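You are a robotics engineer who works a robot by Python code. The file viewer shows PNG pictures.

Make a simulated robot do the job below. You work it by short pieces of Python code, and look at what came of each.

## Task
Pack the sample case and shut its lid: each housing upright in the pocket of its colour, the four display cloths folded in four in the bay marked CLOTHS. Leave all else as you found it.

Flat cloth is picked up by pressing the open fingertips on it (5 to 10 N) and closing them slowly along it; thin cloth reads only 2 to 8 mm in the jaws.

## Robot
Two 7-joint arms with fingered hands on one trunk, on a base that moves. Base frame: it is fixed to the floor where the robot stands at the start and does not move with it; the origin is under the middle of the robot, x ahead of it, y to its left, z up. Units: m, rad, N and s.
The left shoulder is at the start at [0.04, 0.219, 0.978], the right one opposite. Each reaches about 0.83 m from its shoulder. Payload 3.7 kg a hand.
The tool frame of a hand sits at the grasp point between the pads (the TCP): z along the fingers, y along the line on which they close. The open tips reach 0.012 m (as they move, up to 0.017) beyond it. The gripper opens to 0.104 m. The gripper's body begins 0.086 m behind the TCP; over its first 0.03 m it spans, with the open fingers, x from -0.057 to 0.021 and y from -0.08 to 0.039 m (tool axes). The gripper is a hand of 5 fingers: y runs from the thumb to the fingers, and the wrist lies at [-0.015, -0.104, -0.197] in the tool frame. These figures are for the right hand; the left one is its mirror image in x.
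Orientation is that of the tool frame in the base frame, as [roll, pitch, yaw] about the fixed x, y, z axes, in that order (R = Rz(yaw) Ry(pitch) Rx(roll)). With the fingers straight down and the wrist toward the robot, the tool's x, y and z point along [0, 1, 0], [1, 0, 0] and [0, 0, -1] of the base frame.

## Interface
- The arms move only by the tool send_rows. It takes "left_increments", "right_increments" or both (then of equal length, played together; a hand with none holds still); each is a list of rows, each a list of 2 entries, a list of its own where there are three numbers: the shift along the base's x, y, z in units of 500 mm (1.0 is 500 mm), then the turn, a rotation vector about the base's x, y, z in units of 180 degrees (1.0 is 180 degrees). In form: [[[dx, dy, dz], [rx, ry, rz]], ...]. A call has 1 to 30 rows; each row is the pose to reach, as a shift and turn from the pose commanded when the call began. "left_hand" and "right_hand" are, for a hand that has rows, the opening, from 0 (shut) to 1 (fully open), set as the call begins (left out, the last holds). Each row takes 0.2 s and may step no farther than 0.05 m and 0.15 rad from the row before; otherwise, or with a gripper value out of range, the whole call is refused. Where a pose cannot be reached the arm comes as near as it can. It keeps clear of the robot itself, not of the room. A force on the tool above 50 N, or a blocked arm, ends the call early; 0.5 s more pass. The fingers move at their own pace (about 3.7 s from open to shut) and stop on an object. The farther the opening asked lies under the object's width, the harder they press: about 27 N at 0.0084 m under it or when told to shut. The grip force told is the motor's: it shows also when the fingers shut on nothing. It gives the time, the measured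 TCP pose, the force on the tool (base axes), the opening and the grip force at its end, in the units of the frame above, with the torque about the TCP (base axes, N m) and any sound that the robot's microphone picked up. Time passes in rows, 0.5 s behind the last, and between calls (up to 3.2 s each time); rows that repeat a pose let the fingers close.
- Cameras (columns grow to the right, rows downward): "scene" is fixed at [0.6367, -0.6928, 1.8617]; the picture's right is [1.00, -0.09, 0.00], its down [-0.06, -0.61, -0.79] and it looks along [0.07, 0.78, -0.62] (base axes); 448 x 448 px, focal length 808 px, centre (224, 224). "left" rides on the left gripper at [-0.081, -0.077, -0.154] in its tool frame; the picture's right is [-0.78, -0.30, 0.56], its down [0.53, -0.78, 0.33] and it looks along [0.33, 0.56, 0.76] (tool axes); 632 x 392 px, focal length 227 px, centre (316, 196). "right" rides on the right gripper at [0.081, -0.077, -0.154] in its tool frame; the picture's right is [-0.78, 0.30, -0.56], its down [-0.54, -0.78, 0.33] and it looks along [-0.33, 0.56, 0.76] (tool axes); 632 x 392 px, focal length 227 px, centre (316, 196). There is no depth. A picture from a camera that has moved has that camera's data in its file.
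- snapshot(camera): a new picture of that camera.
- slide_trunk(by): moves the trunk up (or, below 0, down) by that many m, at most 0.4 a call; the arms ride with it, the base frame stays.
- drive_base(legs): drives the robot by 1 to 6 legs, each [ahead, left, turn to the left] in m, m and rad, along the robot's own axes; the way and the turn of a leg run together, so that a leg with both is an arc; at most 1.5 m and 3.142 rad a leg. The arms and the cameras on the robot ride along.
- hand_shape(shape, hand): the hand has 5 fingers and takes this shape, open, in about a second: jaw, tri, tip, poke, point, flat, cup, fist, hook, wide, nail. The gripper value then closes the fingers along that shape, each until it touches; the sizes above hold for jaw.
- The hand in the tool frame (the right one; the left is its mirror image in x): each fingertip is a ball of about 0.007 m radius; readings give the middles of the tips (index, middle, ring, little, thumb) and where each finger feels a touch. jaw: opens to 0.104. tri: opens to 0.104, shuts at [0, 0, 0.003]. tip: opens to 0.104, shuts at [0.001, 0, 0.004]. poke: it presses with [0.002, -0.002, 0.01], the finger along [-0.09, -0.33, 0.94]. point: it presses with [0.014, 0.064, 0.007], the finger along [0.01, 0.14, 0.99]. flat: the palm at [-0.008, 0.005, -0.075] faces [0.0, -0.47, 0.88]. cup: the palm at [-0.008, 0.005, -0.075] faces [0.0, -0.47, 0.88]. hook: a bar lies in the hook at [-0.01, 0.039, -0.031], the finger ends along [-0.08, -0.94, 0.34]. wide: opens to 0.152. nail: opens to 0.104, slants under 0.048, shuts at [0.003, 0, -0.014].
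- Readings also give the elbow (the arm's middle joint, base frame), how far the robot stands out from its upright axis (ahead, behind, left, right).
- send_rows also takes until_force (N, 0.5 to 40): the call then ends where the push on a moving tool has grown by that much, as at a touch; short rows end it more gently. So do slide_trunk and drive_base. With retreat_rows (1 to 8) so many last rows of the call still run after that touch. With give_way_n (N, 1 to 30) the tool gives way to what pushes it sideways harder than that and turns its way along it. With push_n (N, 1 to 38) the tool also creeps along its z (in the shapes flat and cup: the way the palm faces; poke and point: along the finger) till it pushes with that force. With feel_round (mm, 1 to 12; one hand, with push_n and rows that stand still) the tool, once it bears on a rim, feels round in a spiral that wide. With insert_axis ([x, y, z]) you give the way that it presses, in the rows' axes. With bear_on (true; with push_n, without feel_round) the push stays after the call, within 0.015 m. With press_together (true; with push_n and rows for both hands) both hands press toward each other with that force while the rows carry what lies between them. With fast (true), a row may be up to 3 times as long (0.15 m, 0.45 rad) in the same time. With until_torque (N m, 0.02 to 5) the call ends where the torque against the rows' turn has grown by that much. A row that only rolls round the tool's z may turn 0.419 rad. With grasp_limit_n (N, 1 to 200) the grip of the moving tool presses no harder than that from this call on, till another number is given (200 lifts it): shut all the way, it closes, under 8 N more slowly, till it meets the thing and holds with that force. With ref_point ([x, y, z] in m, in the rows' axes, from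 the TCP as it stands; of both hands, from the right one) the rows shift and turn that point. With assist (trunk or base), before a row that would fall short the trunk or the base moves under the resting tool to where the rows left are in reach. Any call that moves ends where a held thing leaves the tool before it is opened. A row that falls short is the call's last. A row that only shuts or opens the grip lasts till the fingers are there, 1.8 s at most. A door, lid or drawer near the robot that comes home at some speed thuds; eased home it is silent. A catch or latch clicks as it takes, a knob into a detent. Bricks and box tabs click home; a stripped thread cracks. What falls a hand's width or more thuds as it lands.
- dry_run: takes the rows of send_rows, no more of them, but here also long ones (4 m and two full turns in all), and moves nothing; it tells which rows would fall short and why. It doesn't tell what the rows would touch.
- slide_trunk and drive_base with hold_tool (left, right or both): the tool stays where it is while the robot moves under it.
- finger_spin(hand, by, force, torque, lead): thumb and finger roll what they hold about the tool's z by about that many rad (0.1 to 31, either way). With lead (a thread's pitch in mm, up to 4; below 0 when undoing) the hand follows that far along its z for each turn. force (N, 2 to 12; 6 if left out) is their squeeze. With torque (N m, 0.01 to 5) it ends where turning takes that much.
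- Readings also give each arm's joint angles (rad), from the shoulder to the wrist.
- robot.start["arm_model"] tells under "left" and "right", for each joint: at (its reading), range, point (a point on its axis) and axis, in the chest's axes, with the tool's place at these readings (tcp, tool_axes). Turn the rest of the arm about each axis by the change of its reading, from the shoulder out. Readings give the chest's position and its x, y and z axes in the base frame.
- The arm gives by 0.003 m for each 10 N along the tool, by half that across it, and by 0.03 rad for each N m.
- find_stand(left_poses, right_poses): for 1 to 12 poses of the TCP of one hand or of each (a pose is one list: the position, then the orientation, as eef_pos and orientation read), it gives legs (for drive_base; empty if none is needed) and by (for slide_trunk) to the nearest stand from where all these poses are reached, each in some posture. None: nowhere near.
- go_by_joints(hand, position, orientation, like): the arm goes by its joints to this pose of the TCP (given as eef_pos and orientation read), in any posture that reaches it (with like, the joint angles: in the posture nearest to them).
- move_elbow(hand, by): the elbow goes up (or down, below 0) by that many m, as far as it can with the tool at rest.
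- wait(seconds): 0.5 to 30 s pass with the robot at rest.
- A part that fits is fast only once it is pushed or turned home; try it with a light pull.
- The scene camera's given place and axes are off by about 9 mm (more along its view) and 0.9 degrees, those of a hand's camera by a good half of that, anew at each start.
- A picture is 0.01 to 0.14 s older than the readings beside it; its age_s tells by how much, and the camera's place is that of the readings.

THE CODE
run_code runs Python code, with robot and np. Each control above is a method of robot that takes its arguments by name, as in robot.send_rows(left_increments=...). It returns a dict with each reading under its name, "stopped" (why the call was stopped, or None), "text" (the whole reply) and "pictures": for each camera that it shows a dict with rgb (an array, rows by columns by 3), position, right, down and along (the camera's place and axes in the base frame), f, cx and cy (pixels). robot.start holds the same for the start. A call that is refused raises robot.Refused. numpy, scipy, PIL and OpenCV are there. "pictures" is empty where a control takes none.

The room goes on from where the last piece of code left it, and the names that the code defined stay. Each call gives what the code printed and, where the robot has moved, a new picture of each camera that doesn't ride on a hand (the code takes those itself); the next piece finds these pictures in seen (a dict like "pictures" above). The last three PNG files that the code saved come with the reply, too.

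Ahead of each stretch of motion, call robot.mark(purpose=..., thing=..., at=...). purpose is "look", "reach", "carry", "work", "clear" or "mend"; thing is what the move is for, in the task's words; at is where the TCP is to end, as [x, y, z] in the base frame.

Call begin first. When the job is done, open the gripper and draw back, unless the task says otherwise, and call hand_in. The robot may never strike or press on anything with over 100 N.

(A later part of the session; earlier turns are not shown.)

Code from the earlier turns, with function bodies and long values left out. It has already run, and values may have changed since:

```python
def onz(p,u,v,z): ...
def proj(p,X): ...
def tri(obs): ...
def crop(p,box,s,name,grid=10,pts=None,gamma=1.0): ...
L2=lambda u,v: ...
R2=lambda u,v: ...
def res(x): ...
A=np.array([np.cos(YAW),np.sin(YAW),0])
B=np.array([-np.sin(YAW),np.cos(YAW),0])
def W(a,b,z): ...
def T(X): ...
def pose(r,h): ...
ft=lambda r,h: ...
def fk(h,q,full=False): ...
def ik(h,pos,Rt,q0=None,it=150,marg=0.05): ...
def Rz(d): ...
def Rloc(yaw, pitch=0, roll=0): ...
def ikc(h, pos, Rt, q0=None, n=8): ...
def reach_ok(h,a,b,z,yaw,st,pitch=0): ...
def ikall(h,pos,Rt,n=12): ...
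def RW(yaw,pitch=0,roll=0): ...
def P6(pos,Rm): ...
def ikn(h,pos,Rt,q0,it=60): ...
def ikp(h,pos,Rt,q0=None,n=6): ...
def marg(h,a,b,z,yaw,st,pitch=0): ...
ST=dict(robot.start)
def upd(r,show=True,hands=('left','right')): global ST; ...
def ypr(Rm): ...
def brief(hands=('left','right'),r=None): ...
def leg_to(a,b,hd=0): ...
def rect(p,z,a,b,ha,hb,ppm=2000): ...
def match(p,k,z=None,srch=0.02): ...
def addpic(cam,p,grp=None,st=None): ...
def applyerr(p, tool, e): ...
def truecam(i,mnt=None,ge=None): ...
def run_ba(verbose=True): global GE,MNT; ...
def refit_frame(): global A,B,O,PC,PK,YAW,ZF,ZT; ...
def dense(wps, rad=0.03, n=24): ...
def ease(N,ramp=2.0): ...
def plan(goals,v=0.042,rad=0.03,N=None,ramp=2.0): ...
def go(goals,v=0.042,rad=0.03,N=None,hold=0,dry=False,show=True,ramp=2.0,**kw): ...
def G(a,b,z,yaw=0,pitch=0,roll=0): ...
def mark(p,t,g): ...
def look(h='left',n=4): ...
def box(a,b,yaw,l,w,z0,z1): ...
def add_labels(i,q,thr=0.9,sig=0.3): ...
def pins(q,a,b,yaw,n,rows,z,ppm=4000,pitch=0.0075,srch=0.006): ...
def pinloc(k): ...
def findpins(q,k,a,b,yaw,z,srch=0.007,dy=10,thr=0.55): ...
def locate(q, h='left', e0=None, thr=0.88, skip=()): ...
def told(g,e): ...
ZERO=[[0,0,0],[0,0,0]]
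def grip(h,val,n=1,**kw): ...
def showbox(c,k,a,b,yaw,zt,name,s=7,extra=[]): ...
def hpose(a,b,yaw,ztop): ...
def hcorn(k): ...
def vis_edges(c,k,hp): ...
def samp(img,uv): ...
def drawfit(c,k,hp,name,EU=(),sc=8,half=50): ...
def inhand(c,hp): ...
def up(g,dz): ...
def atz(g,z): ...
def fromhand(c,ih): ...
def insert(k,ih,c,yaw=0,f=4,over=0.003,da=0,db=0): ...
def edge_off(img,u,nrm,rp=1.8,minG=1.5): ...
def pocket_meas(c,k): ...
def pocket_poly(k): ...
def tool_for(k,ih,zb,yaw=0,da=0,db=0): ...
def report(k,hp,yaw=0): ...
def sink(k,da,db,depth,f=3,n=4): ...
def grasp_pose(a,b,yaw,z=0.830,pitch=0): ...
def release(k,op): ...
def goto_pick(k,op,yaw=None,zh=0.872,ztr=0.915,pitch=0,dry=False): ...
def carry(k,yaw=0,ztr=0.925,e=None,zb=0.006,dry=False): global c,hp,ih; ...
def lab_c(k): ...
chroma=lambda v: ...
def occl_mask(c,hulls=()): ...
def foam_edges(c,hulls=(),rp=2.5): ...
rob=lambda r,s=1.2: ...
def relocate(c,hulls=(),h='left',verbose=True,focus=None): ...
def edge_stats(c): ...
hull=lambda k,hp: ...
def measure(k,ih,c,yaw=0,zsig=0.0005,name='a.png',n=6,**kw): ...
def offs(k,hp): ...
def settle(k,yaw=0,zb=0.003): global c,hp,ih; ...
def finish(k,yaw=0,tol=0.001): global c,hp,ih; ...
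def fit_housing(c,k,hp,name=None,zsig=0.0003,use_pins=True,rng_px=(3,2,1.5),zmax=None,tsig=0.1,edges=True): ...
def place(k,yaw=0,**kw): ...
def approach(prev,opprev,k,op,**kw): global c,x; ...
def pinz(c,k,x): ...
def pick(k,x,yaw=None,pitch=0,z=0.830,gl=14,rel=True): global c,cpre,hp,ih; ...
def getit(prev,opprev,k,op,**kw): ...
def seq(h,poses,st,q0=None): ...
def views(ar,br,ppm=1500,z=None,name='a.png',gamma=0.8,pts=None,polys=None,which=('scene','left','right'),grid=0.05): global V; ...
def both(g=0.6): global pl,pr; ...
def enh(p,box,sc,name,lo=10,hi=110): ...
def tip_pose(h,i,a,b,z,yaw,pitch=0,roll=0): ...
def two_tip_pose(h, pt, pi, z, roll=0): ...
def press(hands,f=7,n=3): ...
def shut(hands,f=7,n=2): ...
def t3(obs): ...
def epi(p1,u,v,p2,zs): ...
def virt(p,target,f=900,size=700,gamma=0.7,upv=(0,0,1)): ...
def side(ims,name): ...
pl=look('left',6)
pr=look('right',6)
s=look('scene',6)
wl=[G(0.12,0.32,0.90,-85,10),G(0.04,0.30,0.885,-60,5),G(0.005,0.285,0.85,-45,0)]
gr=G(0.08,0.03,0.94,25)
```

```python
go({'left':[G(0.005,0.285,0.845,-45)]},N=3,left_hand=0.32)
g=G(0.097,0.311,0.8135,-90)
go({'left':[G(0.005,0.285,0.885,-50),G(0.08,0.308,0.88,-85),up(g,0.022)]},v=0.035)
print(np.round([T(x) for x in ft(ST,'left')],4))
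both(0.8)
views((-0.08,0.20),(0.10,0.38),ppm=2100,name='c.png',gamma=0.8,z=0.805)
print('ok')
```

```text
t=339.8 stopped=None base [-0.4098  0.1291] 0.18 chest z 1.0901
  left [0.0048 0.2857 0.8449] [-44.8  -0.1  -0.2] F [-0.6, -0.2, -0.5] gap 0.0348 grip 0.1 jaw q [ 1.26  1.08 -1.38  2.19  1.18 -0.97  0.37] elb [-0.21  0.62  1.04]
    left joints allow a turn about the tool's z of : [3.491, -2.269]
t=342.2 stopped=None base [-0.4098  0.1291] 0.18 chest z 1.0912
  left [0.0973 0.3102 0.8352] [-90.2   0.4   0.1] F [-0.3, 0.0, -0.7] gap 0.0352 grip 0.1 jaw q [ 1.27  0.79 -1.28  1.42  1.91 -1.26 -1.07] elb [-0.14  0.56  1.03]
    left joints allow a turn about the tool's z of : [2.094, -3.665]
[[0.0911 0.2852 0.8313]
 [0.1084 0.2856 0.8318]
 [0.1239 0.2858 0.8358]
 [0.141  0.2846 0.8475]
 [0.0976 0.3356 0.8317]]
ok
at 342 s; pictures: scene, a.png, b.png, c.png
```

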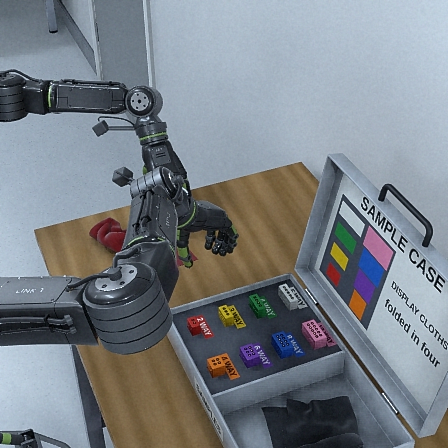

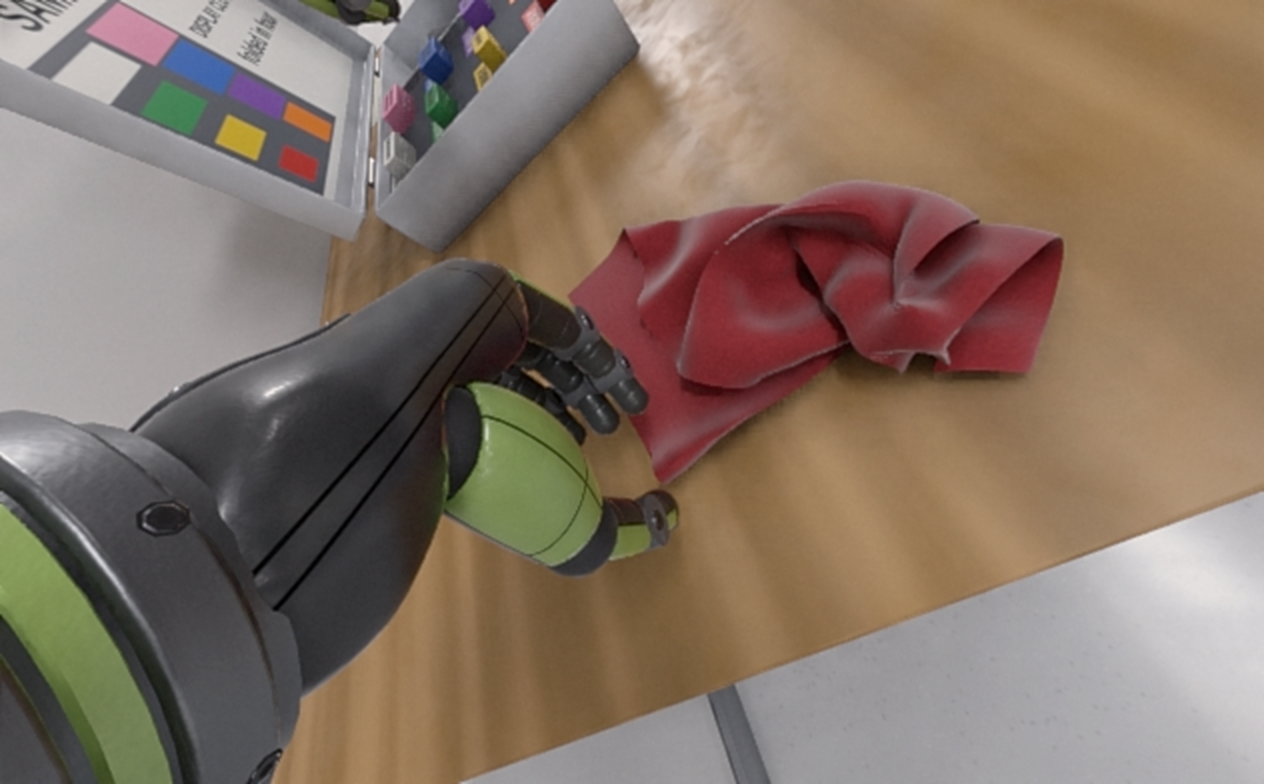

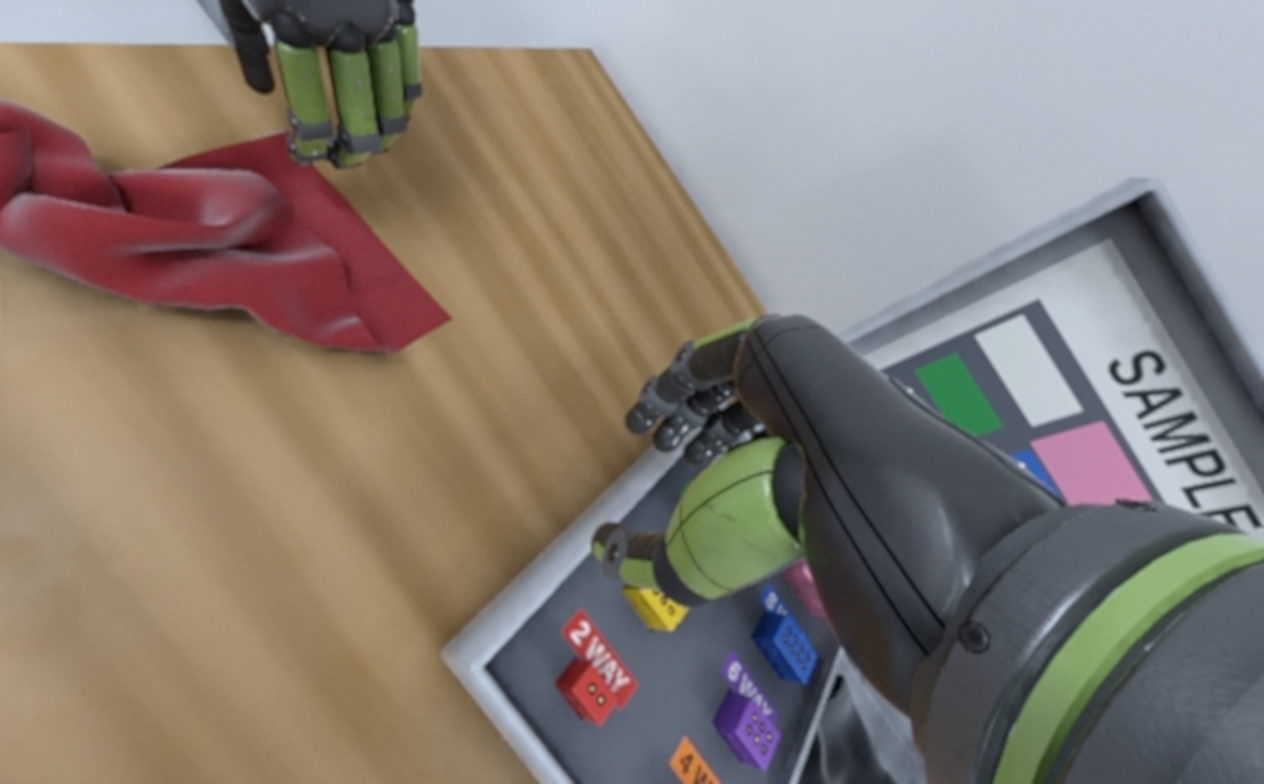

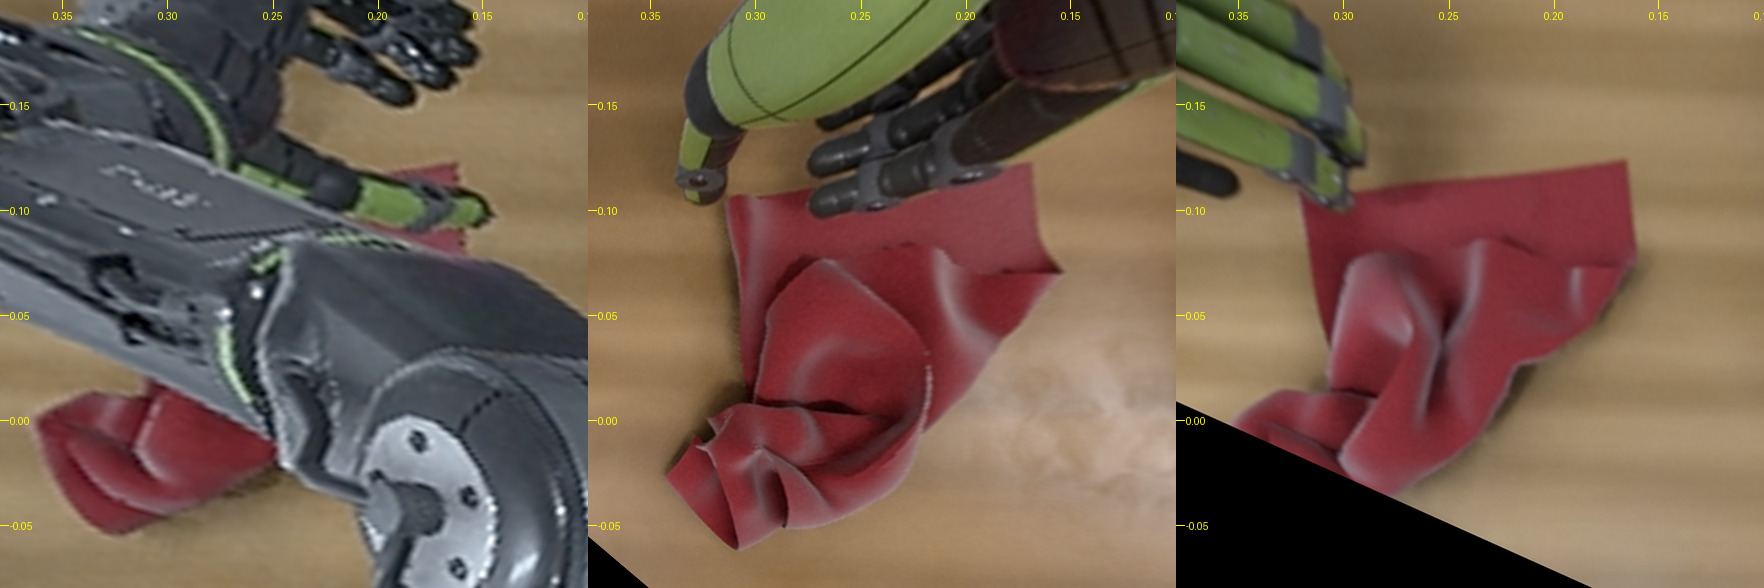

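```python
g=G(0.094,0.305,0.8135,-90)
go({'left':[g]},N=3)
press(['left'],4,2)
shut(['left'],4)
print(ST['left_fingertips'])
if ST['left_gripper_force']>20:
    go({'left':[G(0.09,0.30,0.88,-85),G(0.10,0.27,1.02,-45),G(0.14,0.22,1.14,-5)],'right':[G(0.04,-0.04,0.96,20,10)]},v=0.035)
s=look('scene',3);pl=look('left',2);pr=look('right',2)
c=W(0.14,0.22,0.97)
side([virt(pl,c,650,700,upv=A),virt(pr,c,600,700),virt(s,c,3200,700)],'v3.png')
crop(s,(130,80,260,260),5,'v4.png',grid=10,gamma=0.6)
print('ok')
```

```text
t=343.2 stopped=None base [-0.4098  0.1291] 0.18 chest z 1.0908
  left [0.094  0.3048 0.8139] [-90.1  -0.3  -0.1] F [-0.1, 0.0, 0.5] gap 0.0352 grip 0.0 jaw q [ 1.25  0.78 -1.32  1.42  1.9  -1.21 -1.07] elb [-0.14  0.56  1.02]
    left joints allow a turn about the tool's z of : [2.094, -3.665]
t=344.1 stopped=None base [-0.4098  0.1291] 0.18 chest z 1.0908
  left [0.0941 0.3043 0.8138] [-89.9  -0.   -0.1] F [0.3, 0.3, 4.3] gap 0.0337 grip 0.1 jaw q [ 1.25  0.78 -1.32  1.42  1.9  -1.21 -1.07] elb [-0.14  0.56  1.02]
    left_mean force : [0.11, -0.14, 2.89]
    right_mean force : [0.1, 0.12, -0.11]
    left joints allow a turn about the tool's z of : [2.094, -3.665]
t=346.2 stopped=None base [-0.4098  0.1292] 0.18 chest z 1.0908
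  left [0.0945 0.3047 0.8133] [-90.1  -0.3  -0.1] F [-0.4, 0.3, 2.8] gap 0.0 grip 26.9 jaw q [ 1.25  0.78 -1.32  1.42  1.9  -1.22 -1.07] elb [-0.14  0.56  1.02]
    left_mean force : [-0.41, -0.99, 3.39]
    right_mean force : [0.12, 0.1, -0.1]
    left joints allow a turn about the tool's z of : [2.094, -3.665]
[[-0.0067, 0.0031, 0.004], [0.0097, 0.0023, 0.0037], [0.0274, 0.0005, -0.0001], [0.0432, 0.0024, -0.0117], [0.0019, -0.0025, 0.0023]]
t=351.0 stopped=None base [-0.4098  0.1291] 0.18 chest z 1.0911
  left [0.1393 0.2205 1.1378] [-4.7 -0.   0.3] F [-0.3, 0.0, -0.6] gap 0.0 grip 27.4 jaw q [ 1.99  0.46 -1.38  1.44  1.39 -1.59  0.89] elb [-0.11  0.47  1.22]
  right [ 0.0397 -0.0394  0.9597] [20.3  9.9 -0.1] F [0.1, 0.2, 0.2] gap 0.0414 grip 0.1 jaw q [ 2.04  1.08 -1.93  2.3   1.07 -0.98  1.07] elb [-0.22 -0.36  1.16]
    left joints allow a turn about the tool's z of : [1.745, -1.571]
    right joints allow a turn about the tool's z of : [2.443, -3.84]
ok
at 352 s; pictures: scene, v4.png
```

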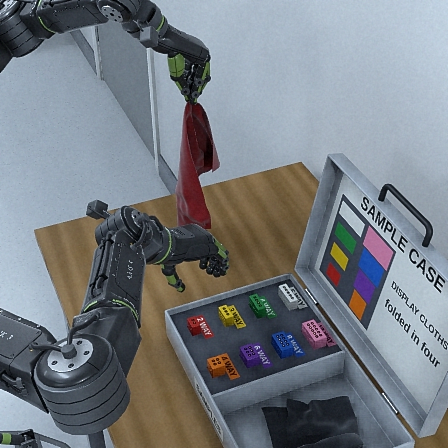

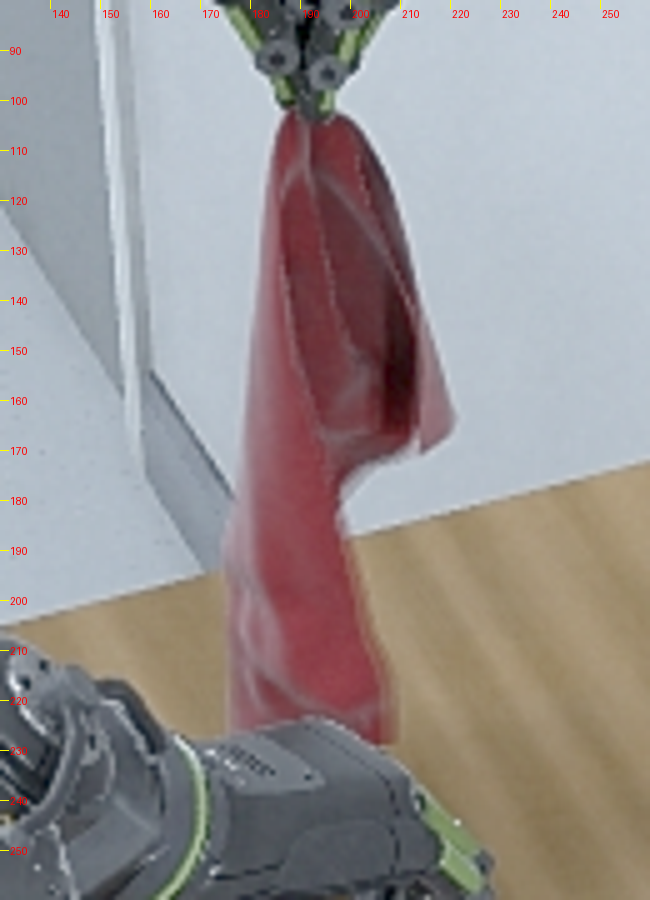

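View /workdir/runs/start0/v3.png

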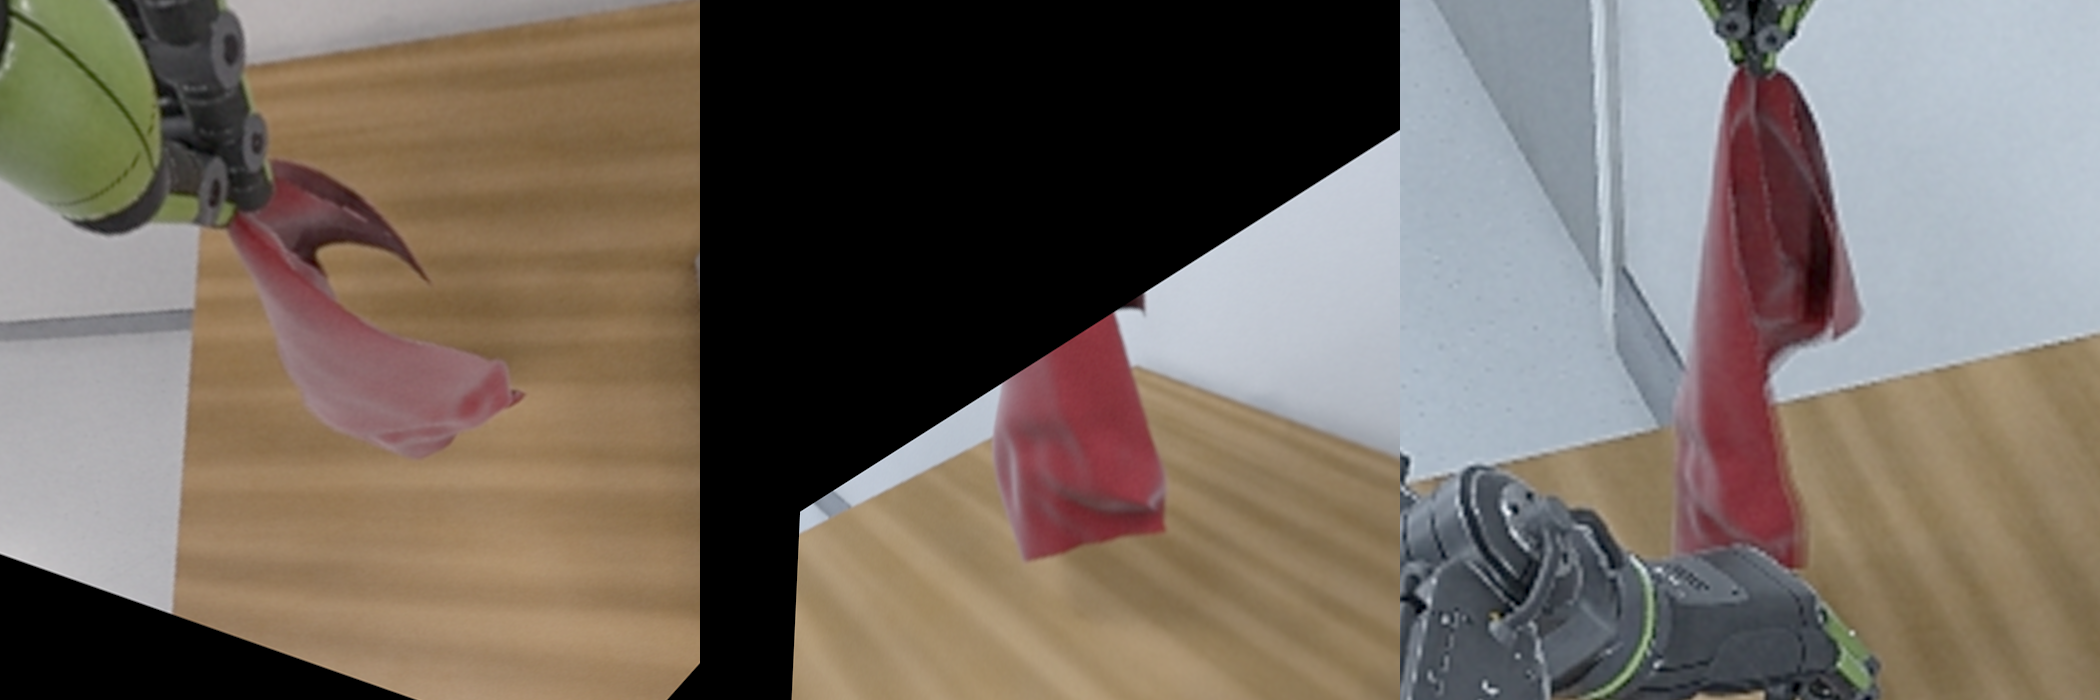

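```python
s=look('scene',4);pl=look('left',4);pr=look('right',4)
crop(pr,(60,0,260,130),6,'b.png',grid=20,gamma=0.7)
crop(pl,(310,180,470,320),6,'a.png',grid=20,gamma=0.7)
print('ok')
```

```text
ok
at 352 s; pictures: b.png, a.png
```

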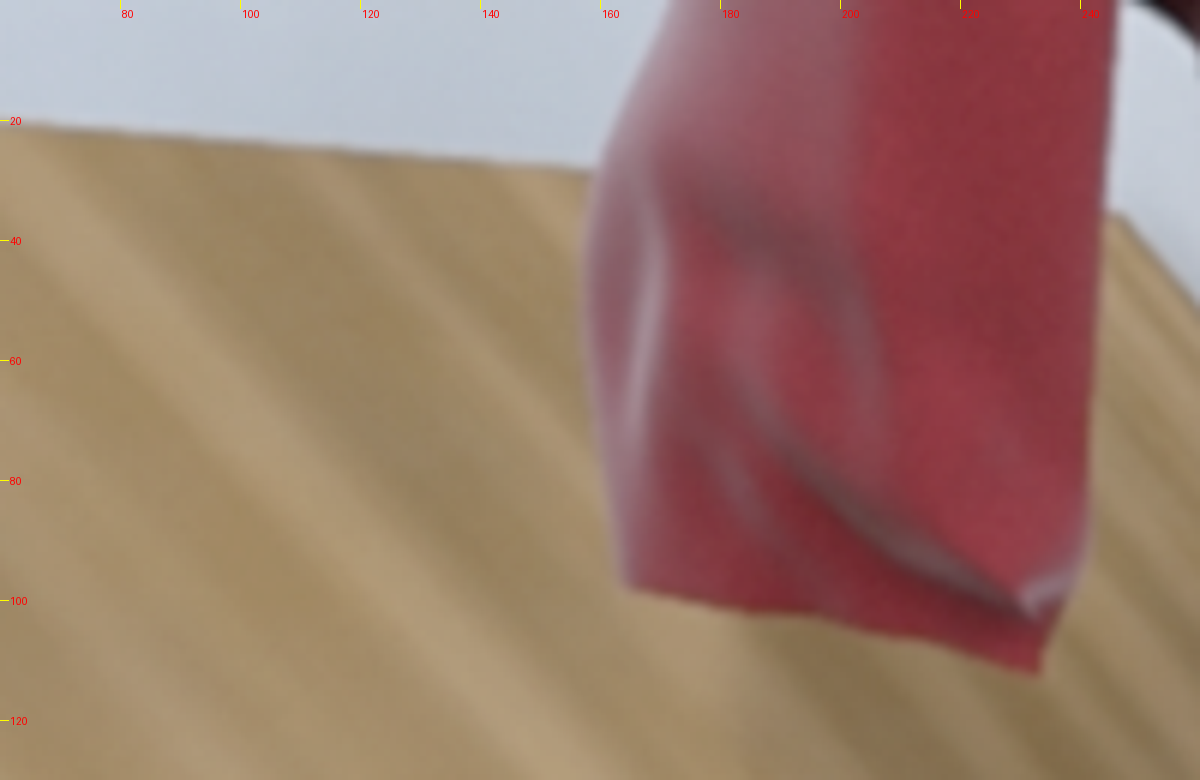

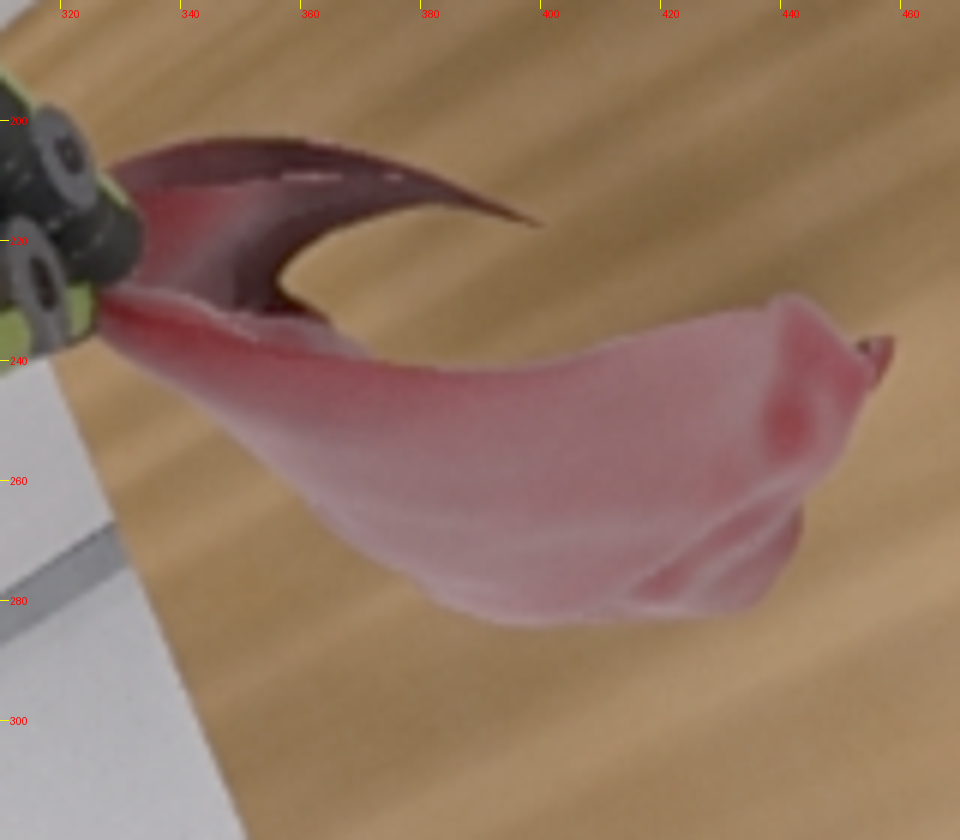

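```python
P=pose(ST,'left')[0]
for nm,obs in [('BR tip',[(pl,459,236),(pr,233,112)]),('bump',[(pl,455,243),(pr,231,101)]),('edge',[(pl,442,229),(pr,241,86)]),('BL',[(pl,443,268),(pr,164,97)]),('BL2',[(pl,435,281),(pr,164,97)]),('top corner',[(pl,400,217),(s,214,170)])]:
    X,e=tri(obs);print(nm,np.round(T(X),3),np.round(e,1).tolist(),'dist',round(np.linalg.norm(X-P),3))
for z in (0.83,0.85,0.87,0.89): 
    X=onz(pr,164,97,z);print(z,np.round(T(X),3),np.round(proj(pl,X)),np.round(proj(s,X)),np.linalg.norm(X-P))
```

```text
BR tip [0.128 0.13  0.901] [[0.2, -0.6], [-0.8, -0.3]] dist 0.253
bump [0.122 0.139 0.914] [[0.8, -2.6], [-3.3, -1.4]] dist 0.239
edge [0.141 0.143 0.928] [[0.1, -0.2], [-0.3, -0.1]] dist 0.224
BL [0.097 0.184 0.871] [[-0.5, 7.1], [10.4, 3.1]] dist 0.273
BL2 [0.096 0.199 0.86 ] [[0.1, -0.3], [-0.5, -0.2]] dist 0.282
top corner [0.163 0.175 1.001] [[-0.8, -1.4], [-1.0, 0.5]] dist 0.146
0.83 [0.12  0.224 0.83 ] [417. 275.] [185. 232.] 0.3084556141854035
0.85 [0.104 0.208 0.85 ] [428. 278.] [181. 231.] 0.29022771326440233
0.87 [0.089 0.191 0.87 ] [442. 282.] [176. 230.] 0.274084761896653
0.89 [0.073 0.175 0.89 ] [458. 287.] [171. 229.] 0.26041478336353524
at 352 s; pictures: none, as the robot has not moved
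```

```python
for sg in (1,-1):
    Rm=RW(25,0,45*sg);print(sg,np.round([Rm[:,2]@A,Rm[:,2]@B,Rm[2,2]],2))
    if Rm[:,2]@B>0: SG=sg
g=G(0.123,0.147,0.906,25,0,45*SG)
wr=[G(0.135,0.06,0.935,25,0,35*SG),G(0.14,0.105,0.912,25,0,45*SG),g]
r=go({'right':wr},dry=True)
if 'every row' in r['text']:
    mark('mend','red cloth',g)
    go({'right':wr},v=0.03,right_hand=0.6)
    both(0.8)
print('ok')
```

```text
1 [-0.3   0.64 -0.71]
-1 [ 0.3  -0.64 -0.71]
10 rows: every row is in reach
right fingertips at the last pose, as now bent (base frame): [[0.72, 0.536, 0.908], [0.728, 0.527, 0.895], [0.738, 0.516, 0.886], [0.752, 0.504, 0.885], [0.681, 0.494, 0.904]]
t=355.5 stopped=None base [-0.4098  0.1291] 0.18 chest z 1.0913
  right [0.1233 0.1477 0.9057] [24.7 -0.1 45. ] F [-0.6, -0.2, 0.3] gap 0.0614 grip 0.0 jaw q [ 1.57  0.61 -1.74  1.55  2.01 -0.48  0.5 ] elb [-0.1  -0.25  1.09]
    right joints allow a turn about the tool's z of : [2.269, -1.571]
ok
at 356 s; pictures: scene, a.png, b.png
```

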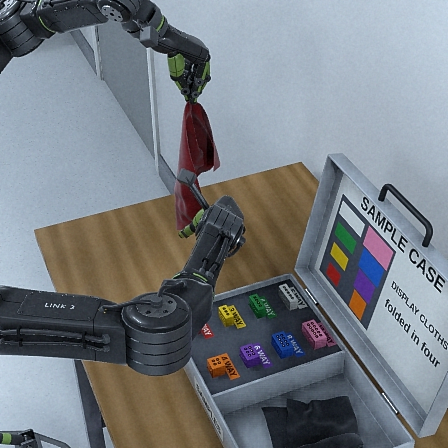

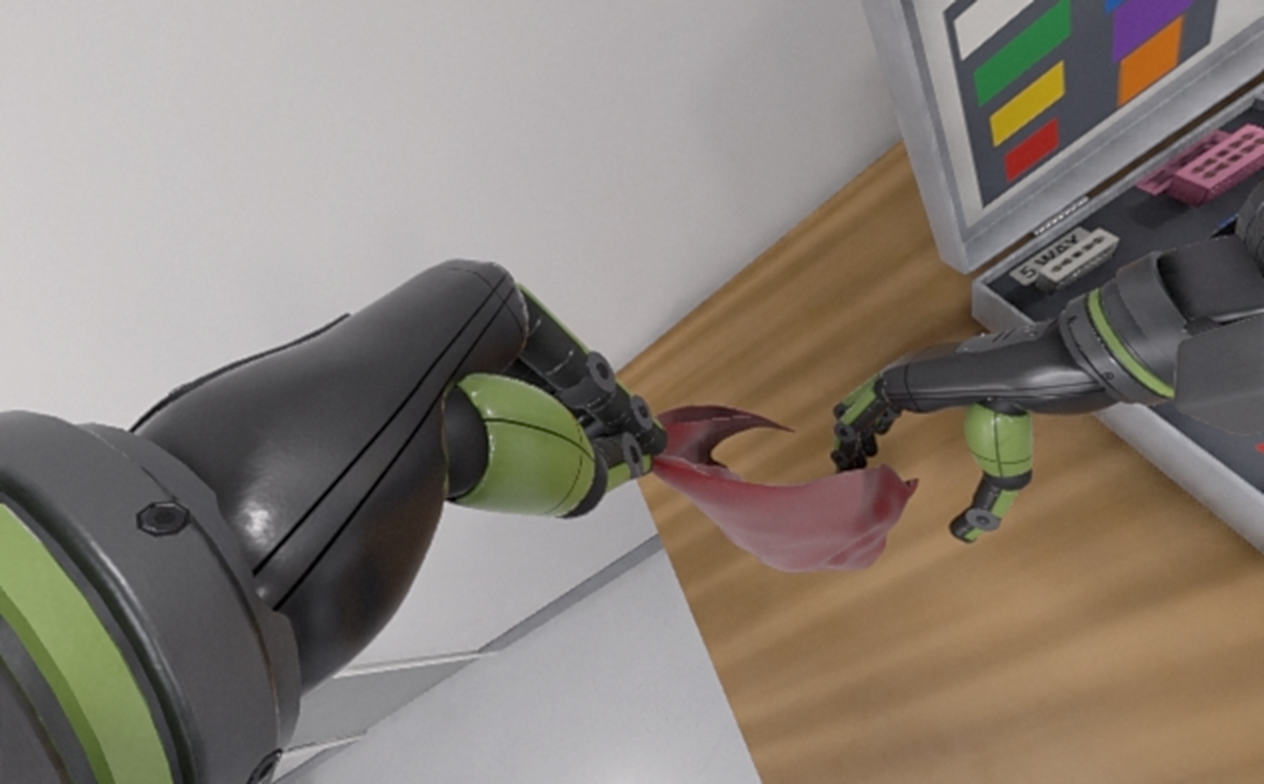

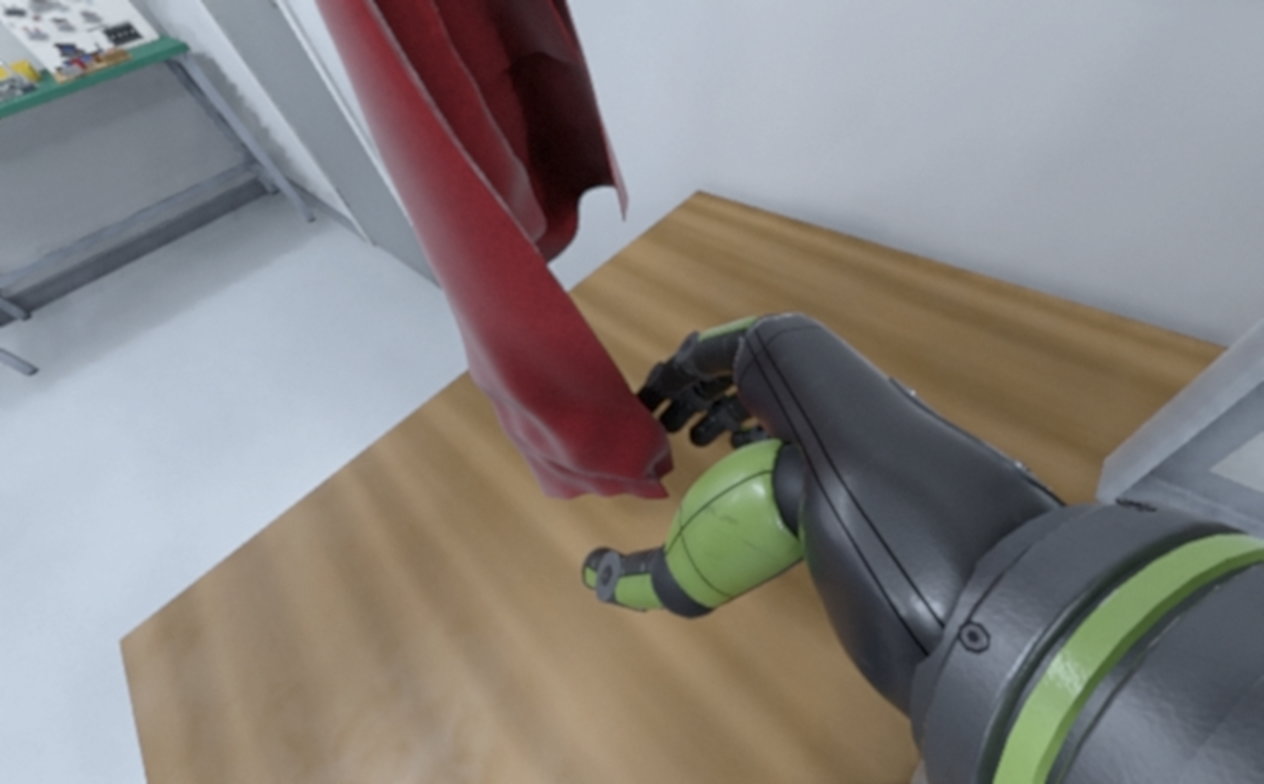

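```python
g=G(0.124,0.148,0.909,25,0,45*SG)
go({'right':[g]},N=1,hold=2,right_hand=0,grasp_limit_n=27)
for i in range(4):
    if ST['right_gripper_force']>20: break
    upd(robot.send_rows(right_increments=[ZERO]*3),hands=['right'])
print(ST['right_fingertips'])
gl=G(0.26,0.305,0.965,-5);gr=G(0.26,0.098,0.965,6,0,0)
wl=[G(0.19,0.275,1.07,-5),gl];wr=[G(0.19,0.125,0.93,15,0,25*SG),gr]
go({'left':wl,'right':wr},dry=True)
mark('mend','red cloth',gr)
go({'left':wl,'right':wr},v=0.028)
both(0.8)
crop(look('scene',3),(150,130,330,300),5,'c.png',grid=20,gamma=0.6)
print('ok')
```

```text
t=356.6 stopped=None base [-0.4098  0.1291] 0.18 chest z 1.0913
  right [0.124  0.1479 0.9095] [25.2 -0.1 45. ] F [-0.7, 0.1, 0.1] gap 0.0374 grip 0.1 jaw q [ 1.57  0.6  -1.73  1.54  2.02 -0.5   0.48] elb [-0.1  -0.25  1.09]
    left_mean force : [-0.31, 0.22, -1.0]
    right_mean force : [-0.64, 0.11, 0.19]
    right joints allow a turn about the tool's z of : [2.269, -1.571]
t=357.8 stopped=None base [-0.4098  0.1291] 0.18 chest z 1.0913
  right [0.1239 0.148  0.9094] [25.2 -0.1 45. ] F [-0.7, 0.1, 0.1] gap 0.0 grip 0.0 jaw q [ 1.57  0.6  -1.73  1.54  2.02 -0.5   0.48] elb [-0.1  -0.25  1.09]
    left_mean force : [-0.29, 0.21, -1.03]
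    right_mean force : [-0.62, 0.09, 0.18]
    right joints allow a turn about the tool's z of : [2.269, -1.571]
t=358.8 stopped=None base [-0.4098  0.1291] 0.18 chest z 1.0913
  right [0.124  0.1478 0.9094] [25.2 -0.1 45. ] F [-0.5, 0.1, 0.4] gap 0.0 grip 27.0 jaw q [ 1.57  0.6  -1.73  1.54  2.02 -0.5   0.48] elb [-0.1  -0.25  1.09]
    left_mean force : [-0.31, 0.15, -1.17]
    right_mean force : [-0.58, 0.18, 0.33]
    right joints allow a turn about the tool's z of : [2.269, -1.571]
[[0.0065, 0.0019, 0.0041], [-0.0125, -0.0013, 0.0038], [-0.0271, 0.0001, 0.0], [-0.0424, 0.0014, -0.012], [-0.0002, -0.0095, 0.0027]]
9 rows: every row is in reach
left fingertips at the last pose, as now bent (base frame): [[0.792, 0.697, 0.961], [0.788, 0.714, 0.961], [0.782, 0.73, 0.965], [0.78, 0.746, 0.977], [0.786, 0.705, 0.963]]
right fingertips at the last pose, as now bent (base frame): [[0.85, 0.513, 0.961], [0.853, 0.493, 0.961], [0.86, 0.48, 0.965], [0.868, 0.467, 0.977], [0.841, 0.502, 0.962]]
t=362.9 stopped=None base [-0.4098  0.1292] 0.18 chest z 1.0912
  left [0.2601 0.3043 0.9651] [-5.3  0.3 -0.1] F [-0.6, 0.0, -0.5] gap 0.0 grip 26.7 jaw q [ 1.67  0.52 -1.5   1.18  1.24 -1.17  0.62] elb [-0.09  0.49  1.12]
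  right [0.26   0.0977 0.9651] [6.  0.2 0. ] F [0.0, -0.2, -0.1] gap 0.0 grip 26.9 jaw q [ 1.94  0.14 -2.05  1.02  1.63 -0.94  0.84] elb [-0.07 -0.12  1.2 ]
    left joints allow a turn about the tool's z of : [1.047, -1.396]
    right joints allow a turn about the tool's z of : [0.873, -1.047]
ok
at 363 s; pictures: scene, a.png, b.png, c.png
```

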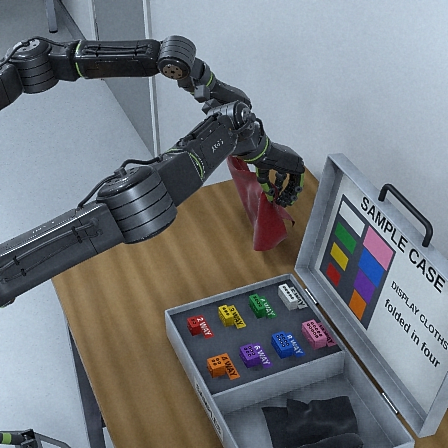

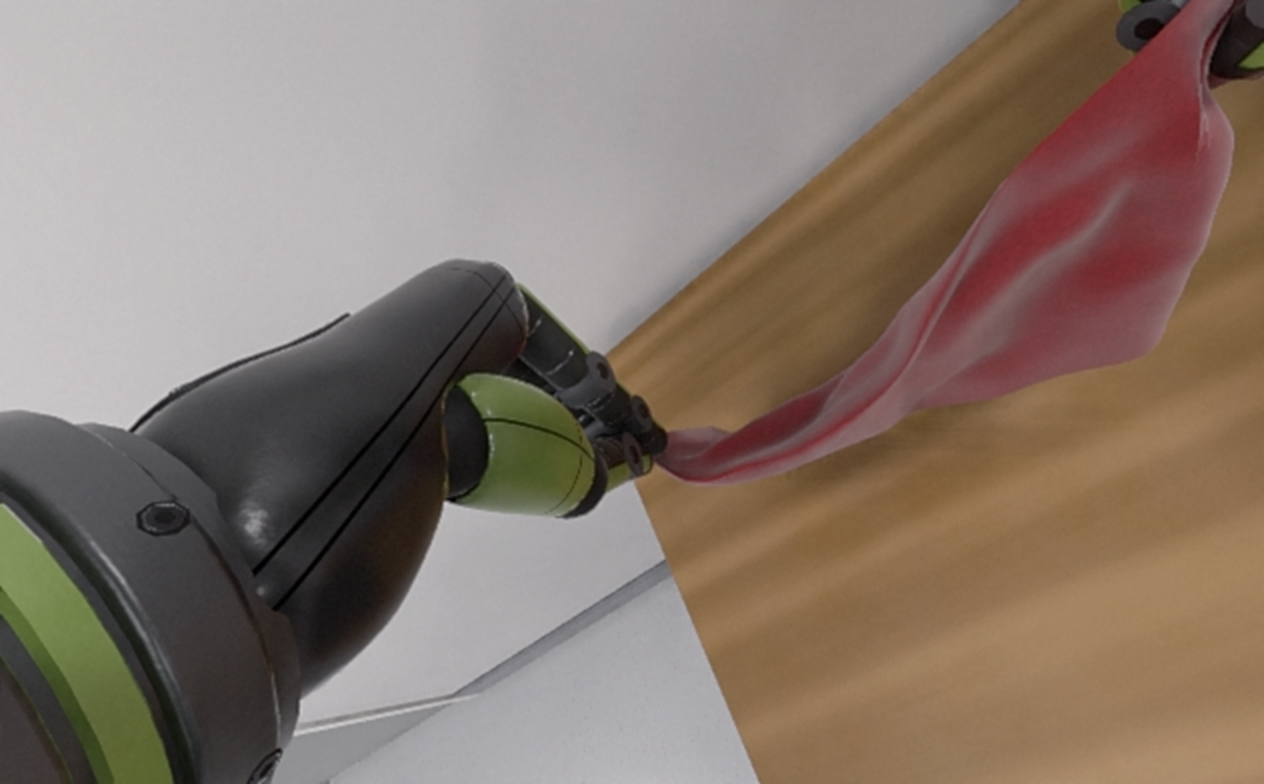

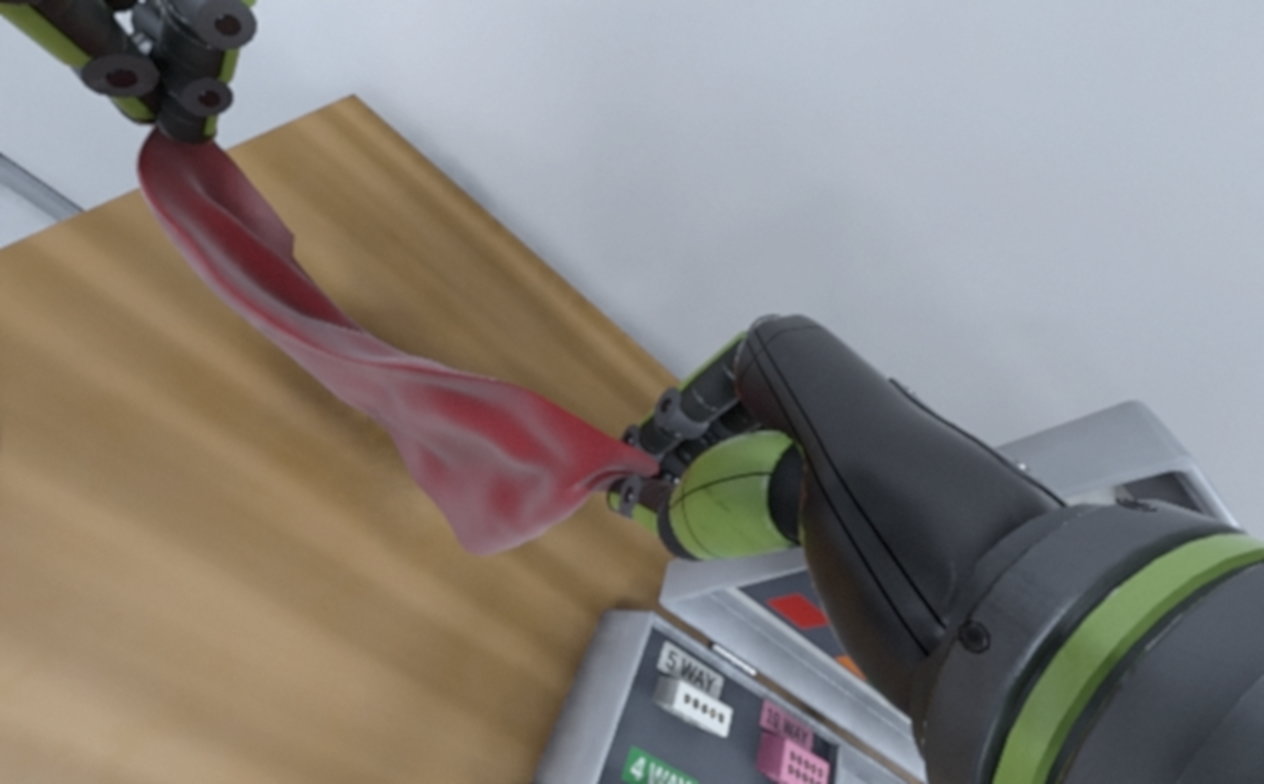

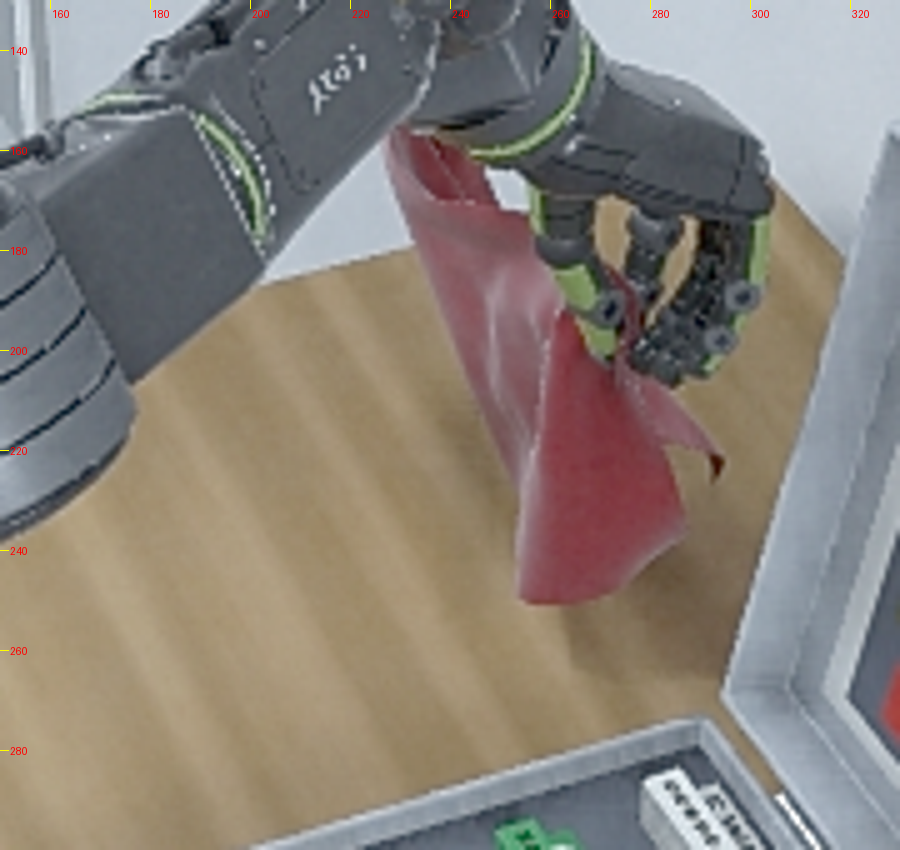

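```python
go({'left':[G(0.265,0.326,0.965,-3)],'right':[G(0.265,0.098,0.965,3)]},v=0.008)
both(0.8)
crop(look('scene',3),(150,130,330,300),5,'c.png',grid=20,gamma=0.6)
print('ok')
```

```text
t=364.8 stopped=None base [-0.4098  0.1291] 0.18 chest z 1.0912
  left [0.2653 0.3259 0.9652] [-2.8 -0.4 -0.2] F [-0.3, -0.3, -0.6] gap 0.0 grip 27.0 jaw q [ 1.67  0.54 -1.49  1.14  1.25 -1.18  0.6 ] elb [-0.09  0.49  1.12]
  right [0.2655 0.0979 0.9643] [ 3.1 -0.   0. ] F [-0.1, 0.0, -0.6] gap 0.0 grip 26.9 jaw q [ 1.93  0.11 -2.05  0.97  1.63 -0.96  0.87] elb [-0.07 -0.11  1.19]
    left joints allow a turn about the tool's z of : [1.047, -1.222]
    right joints allow a turn about the tool's z of : [0.873, -1.047]
ok
at 365 s; pictures: scene, a.png, b.png, c.png
```

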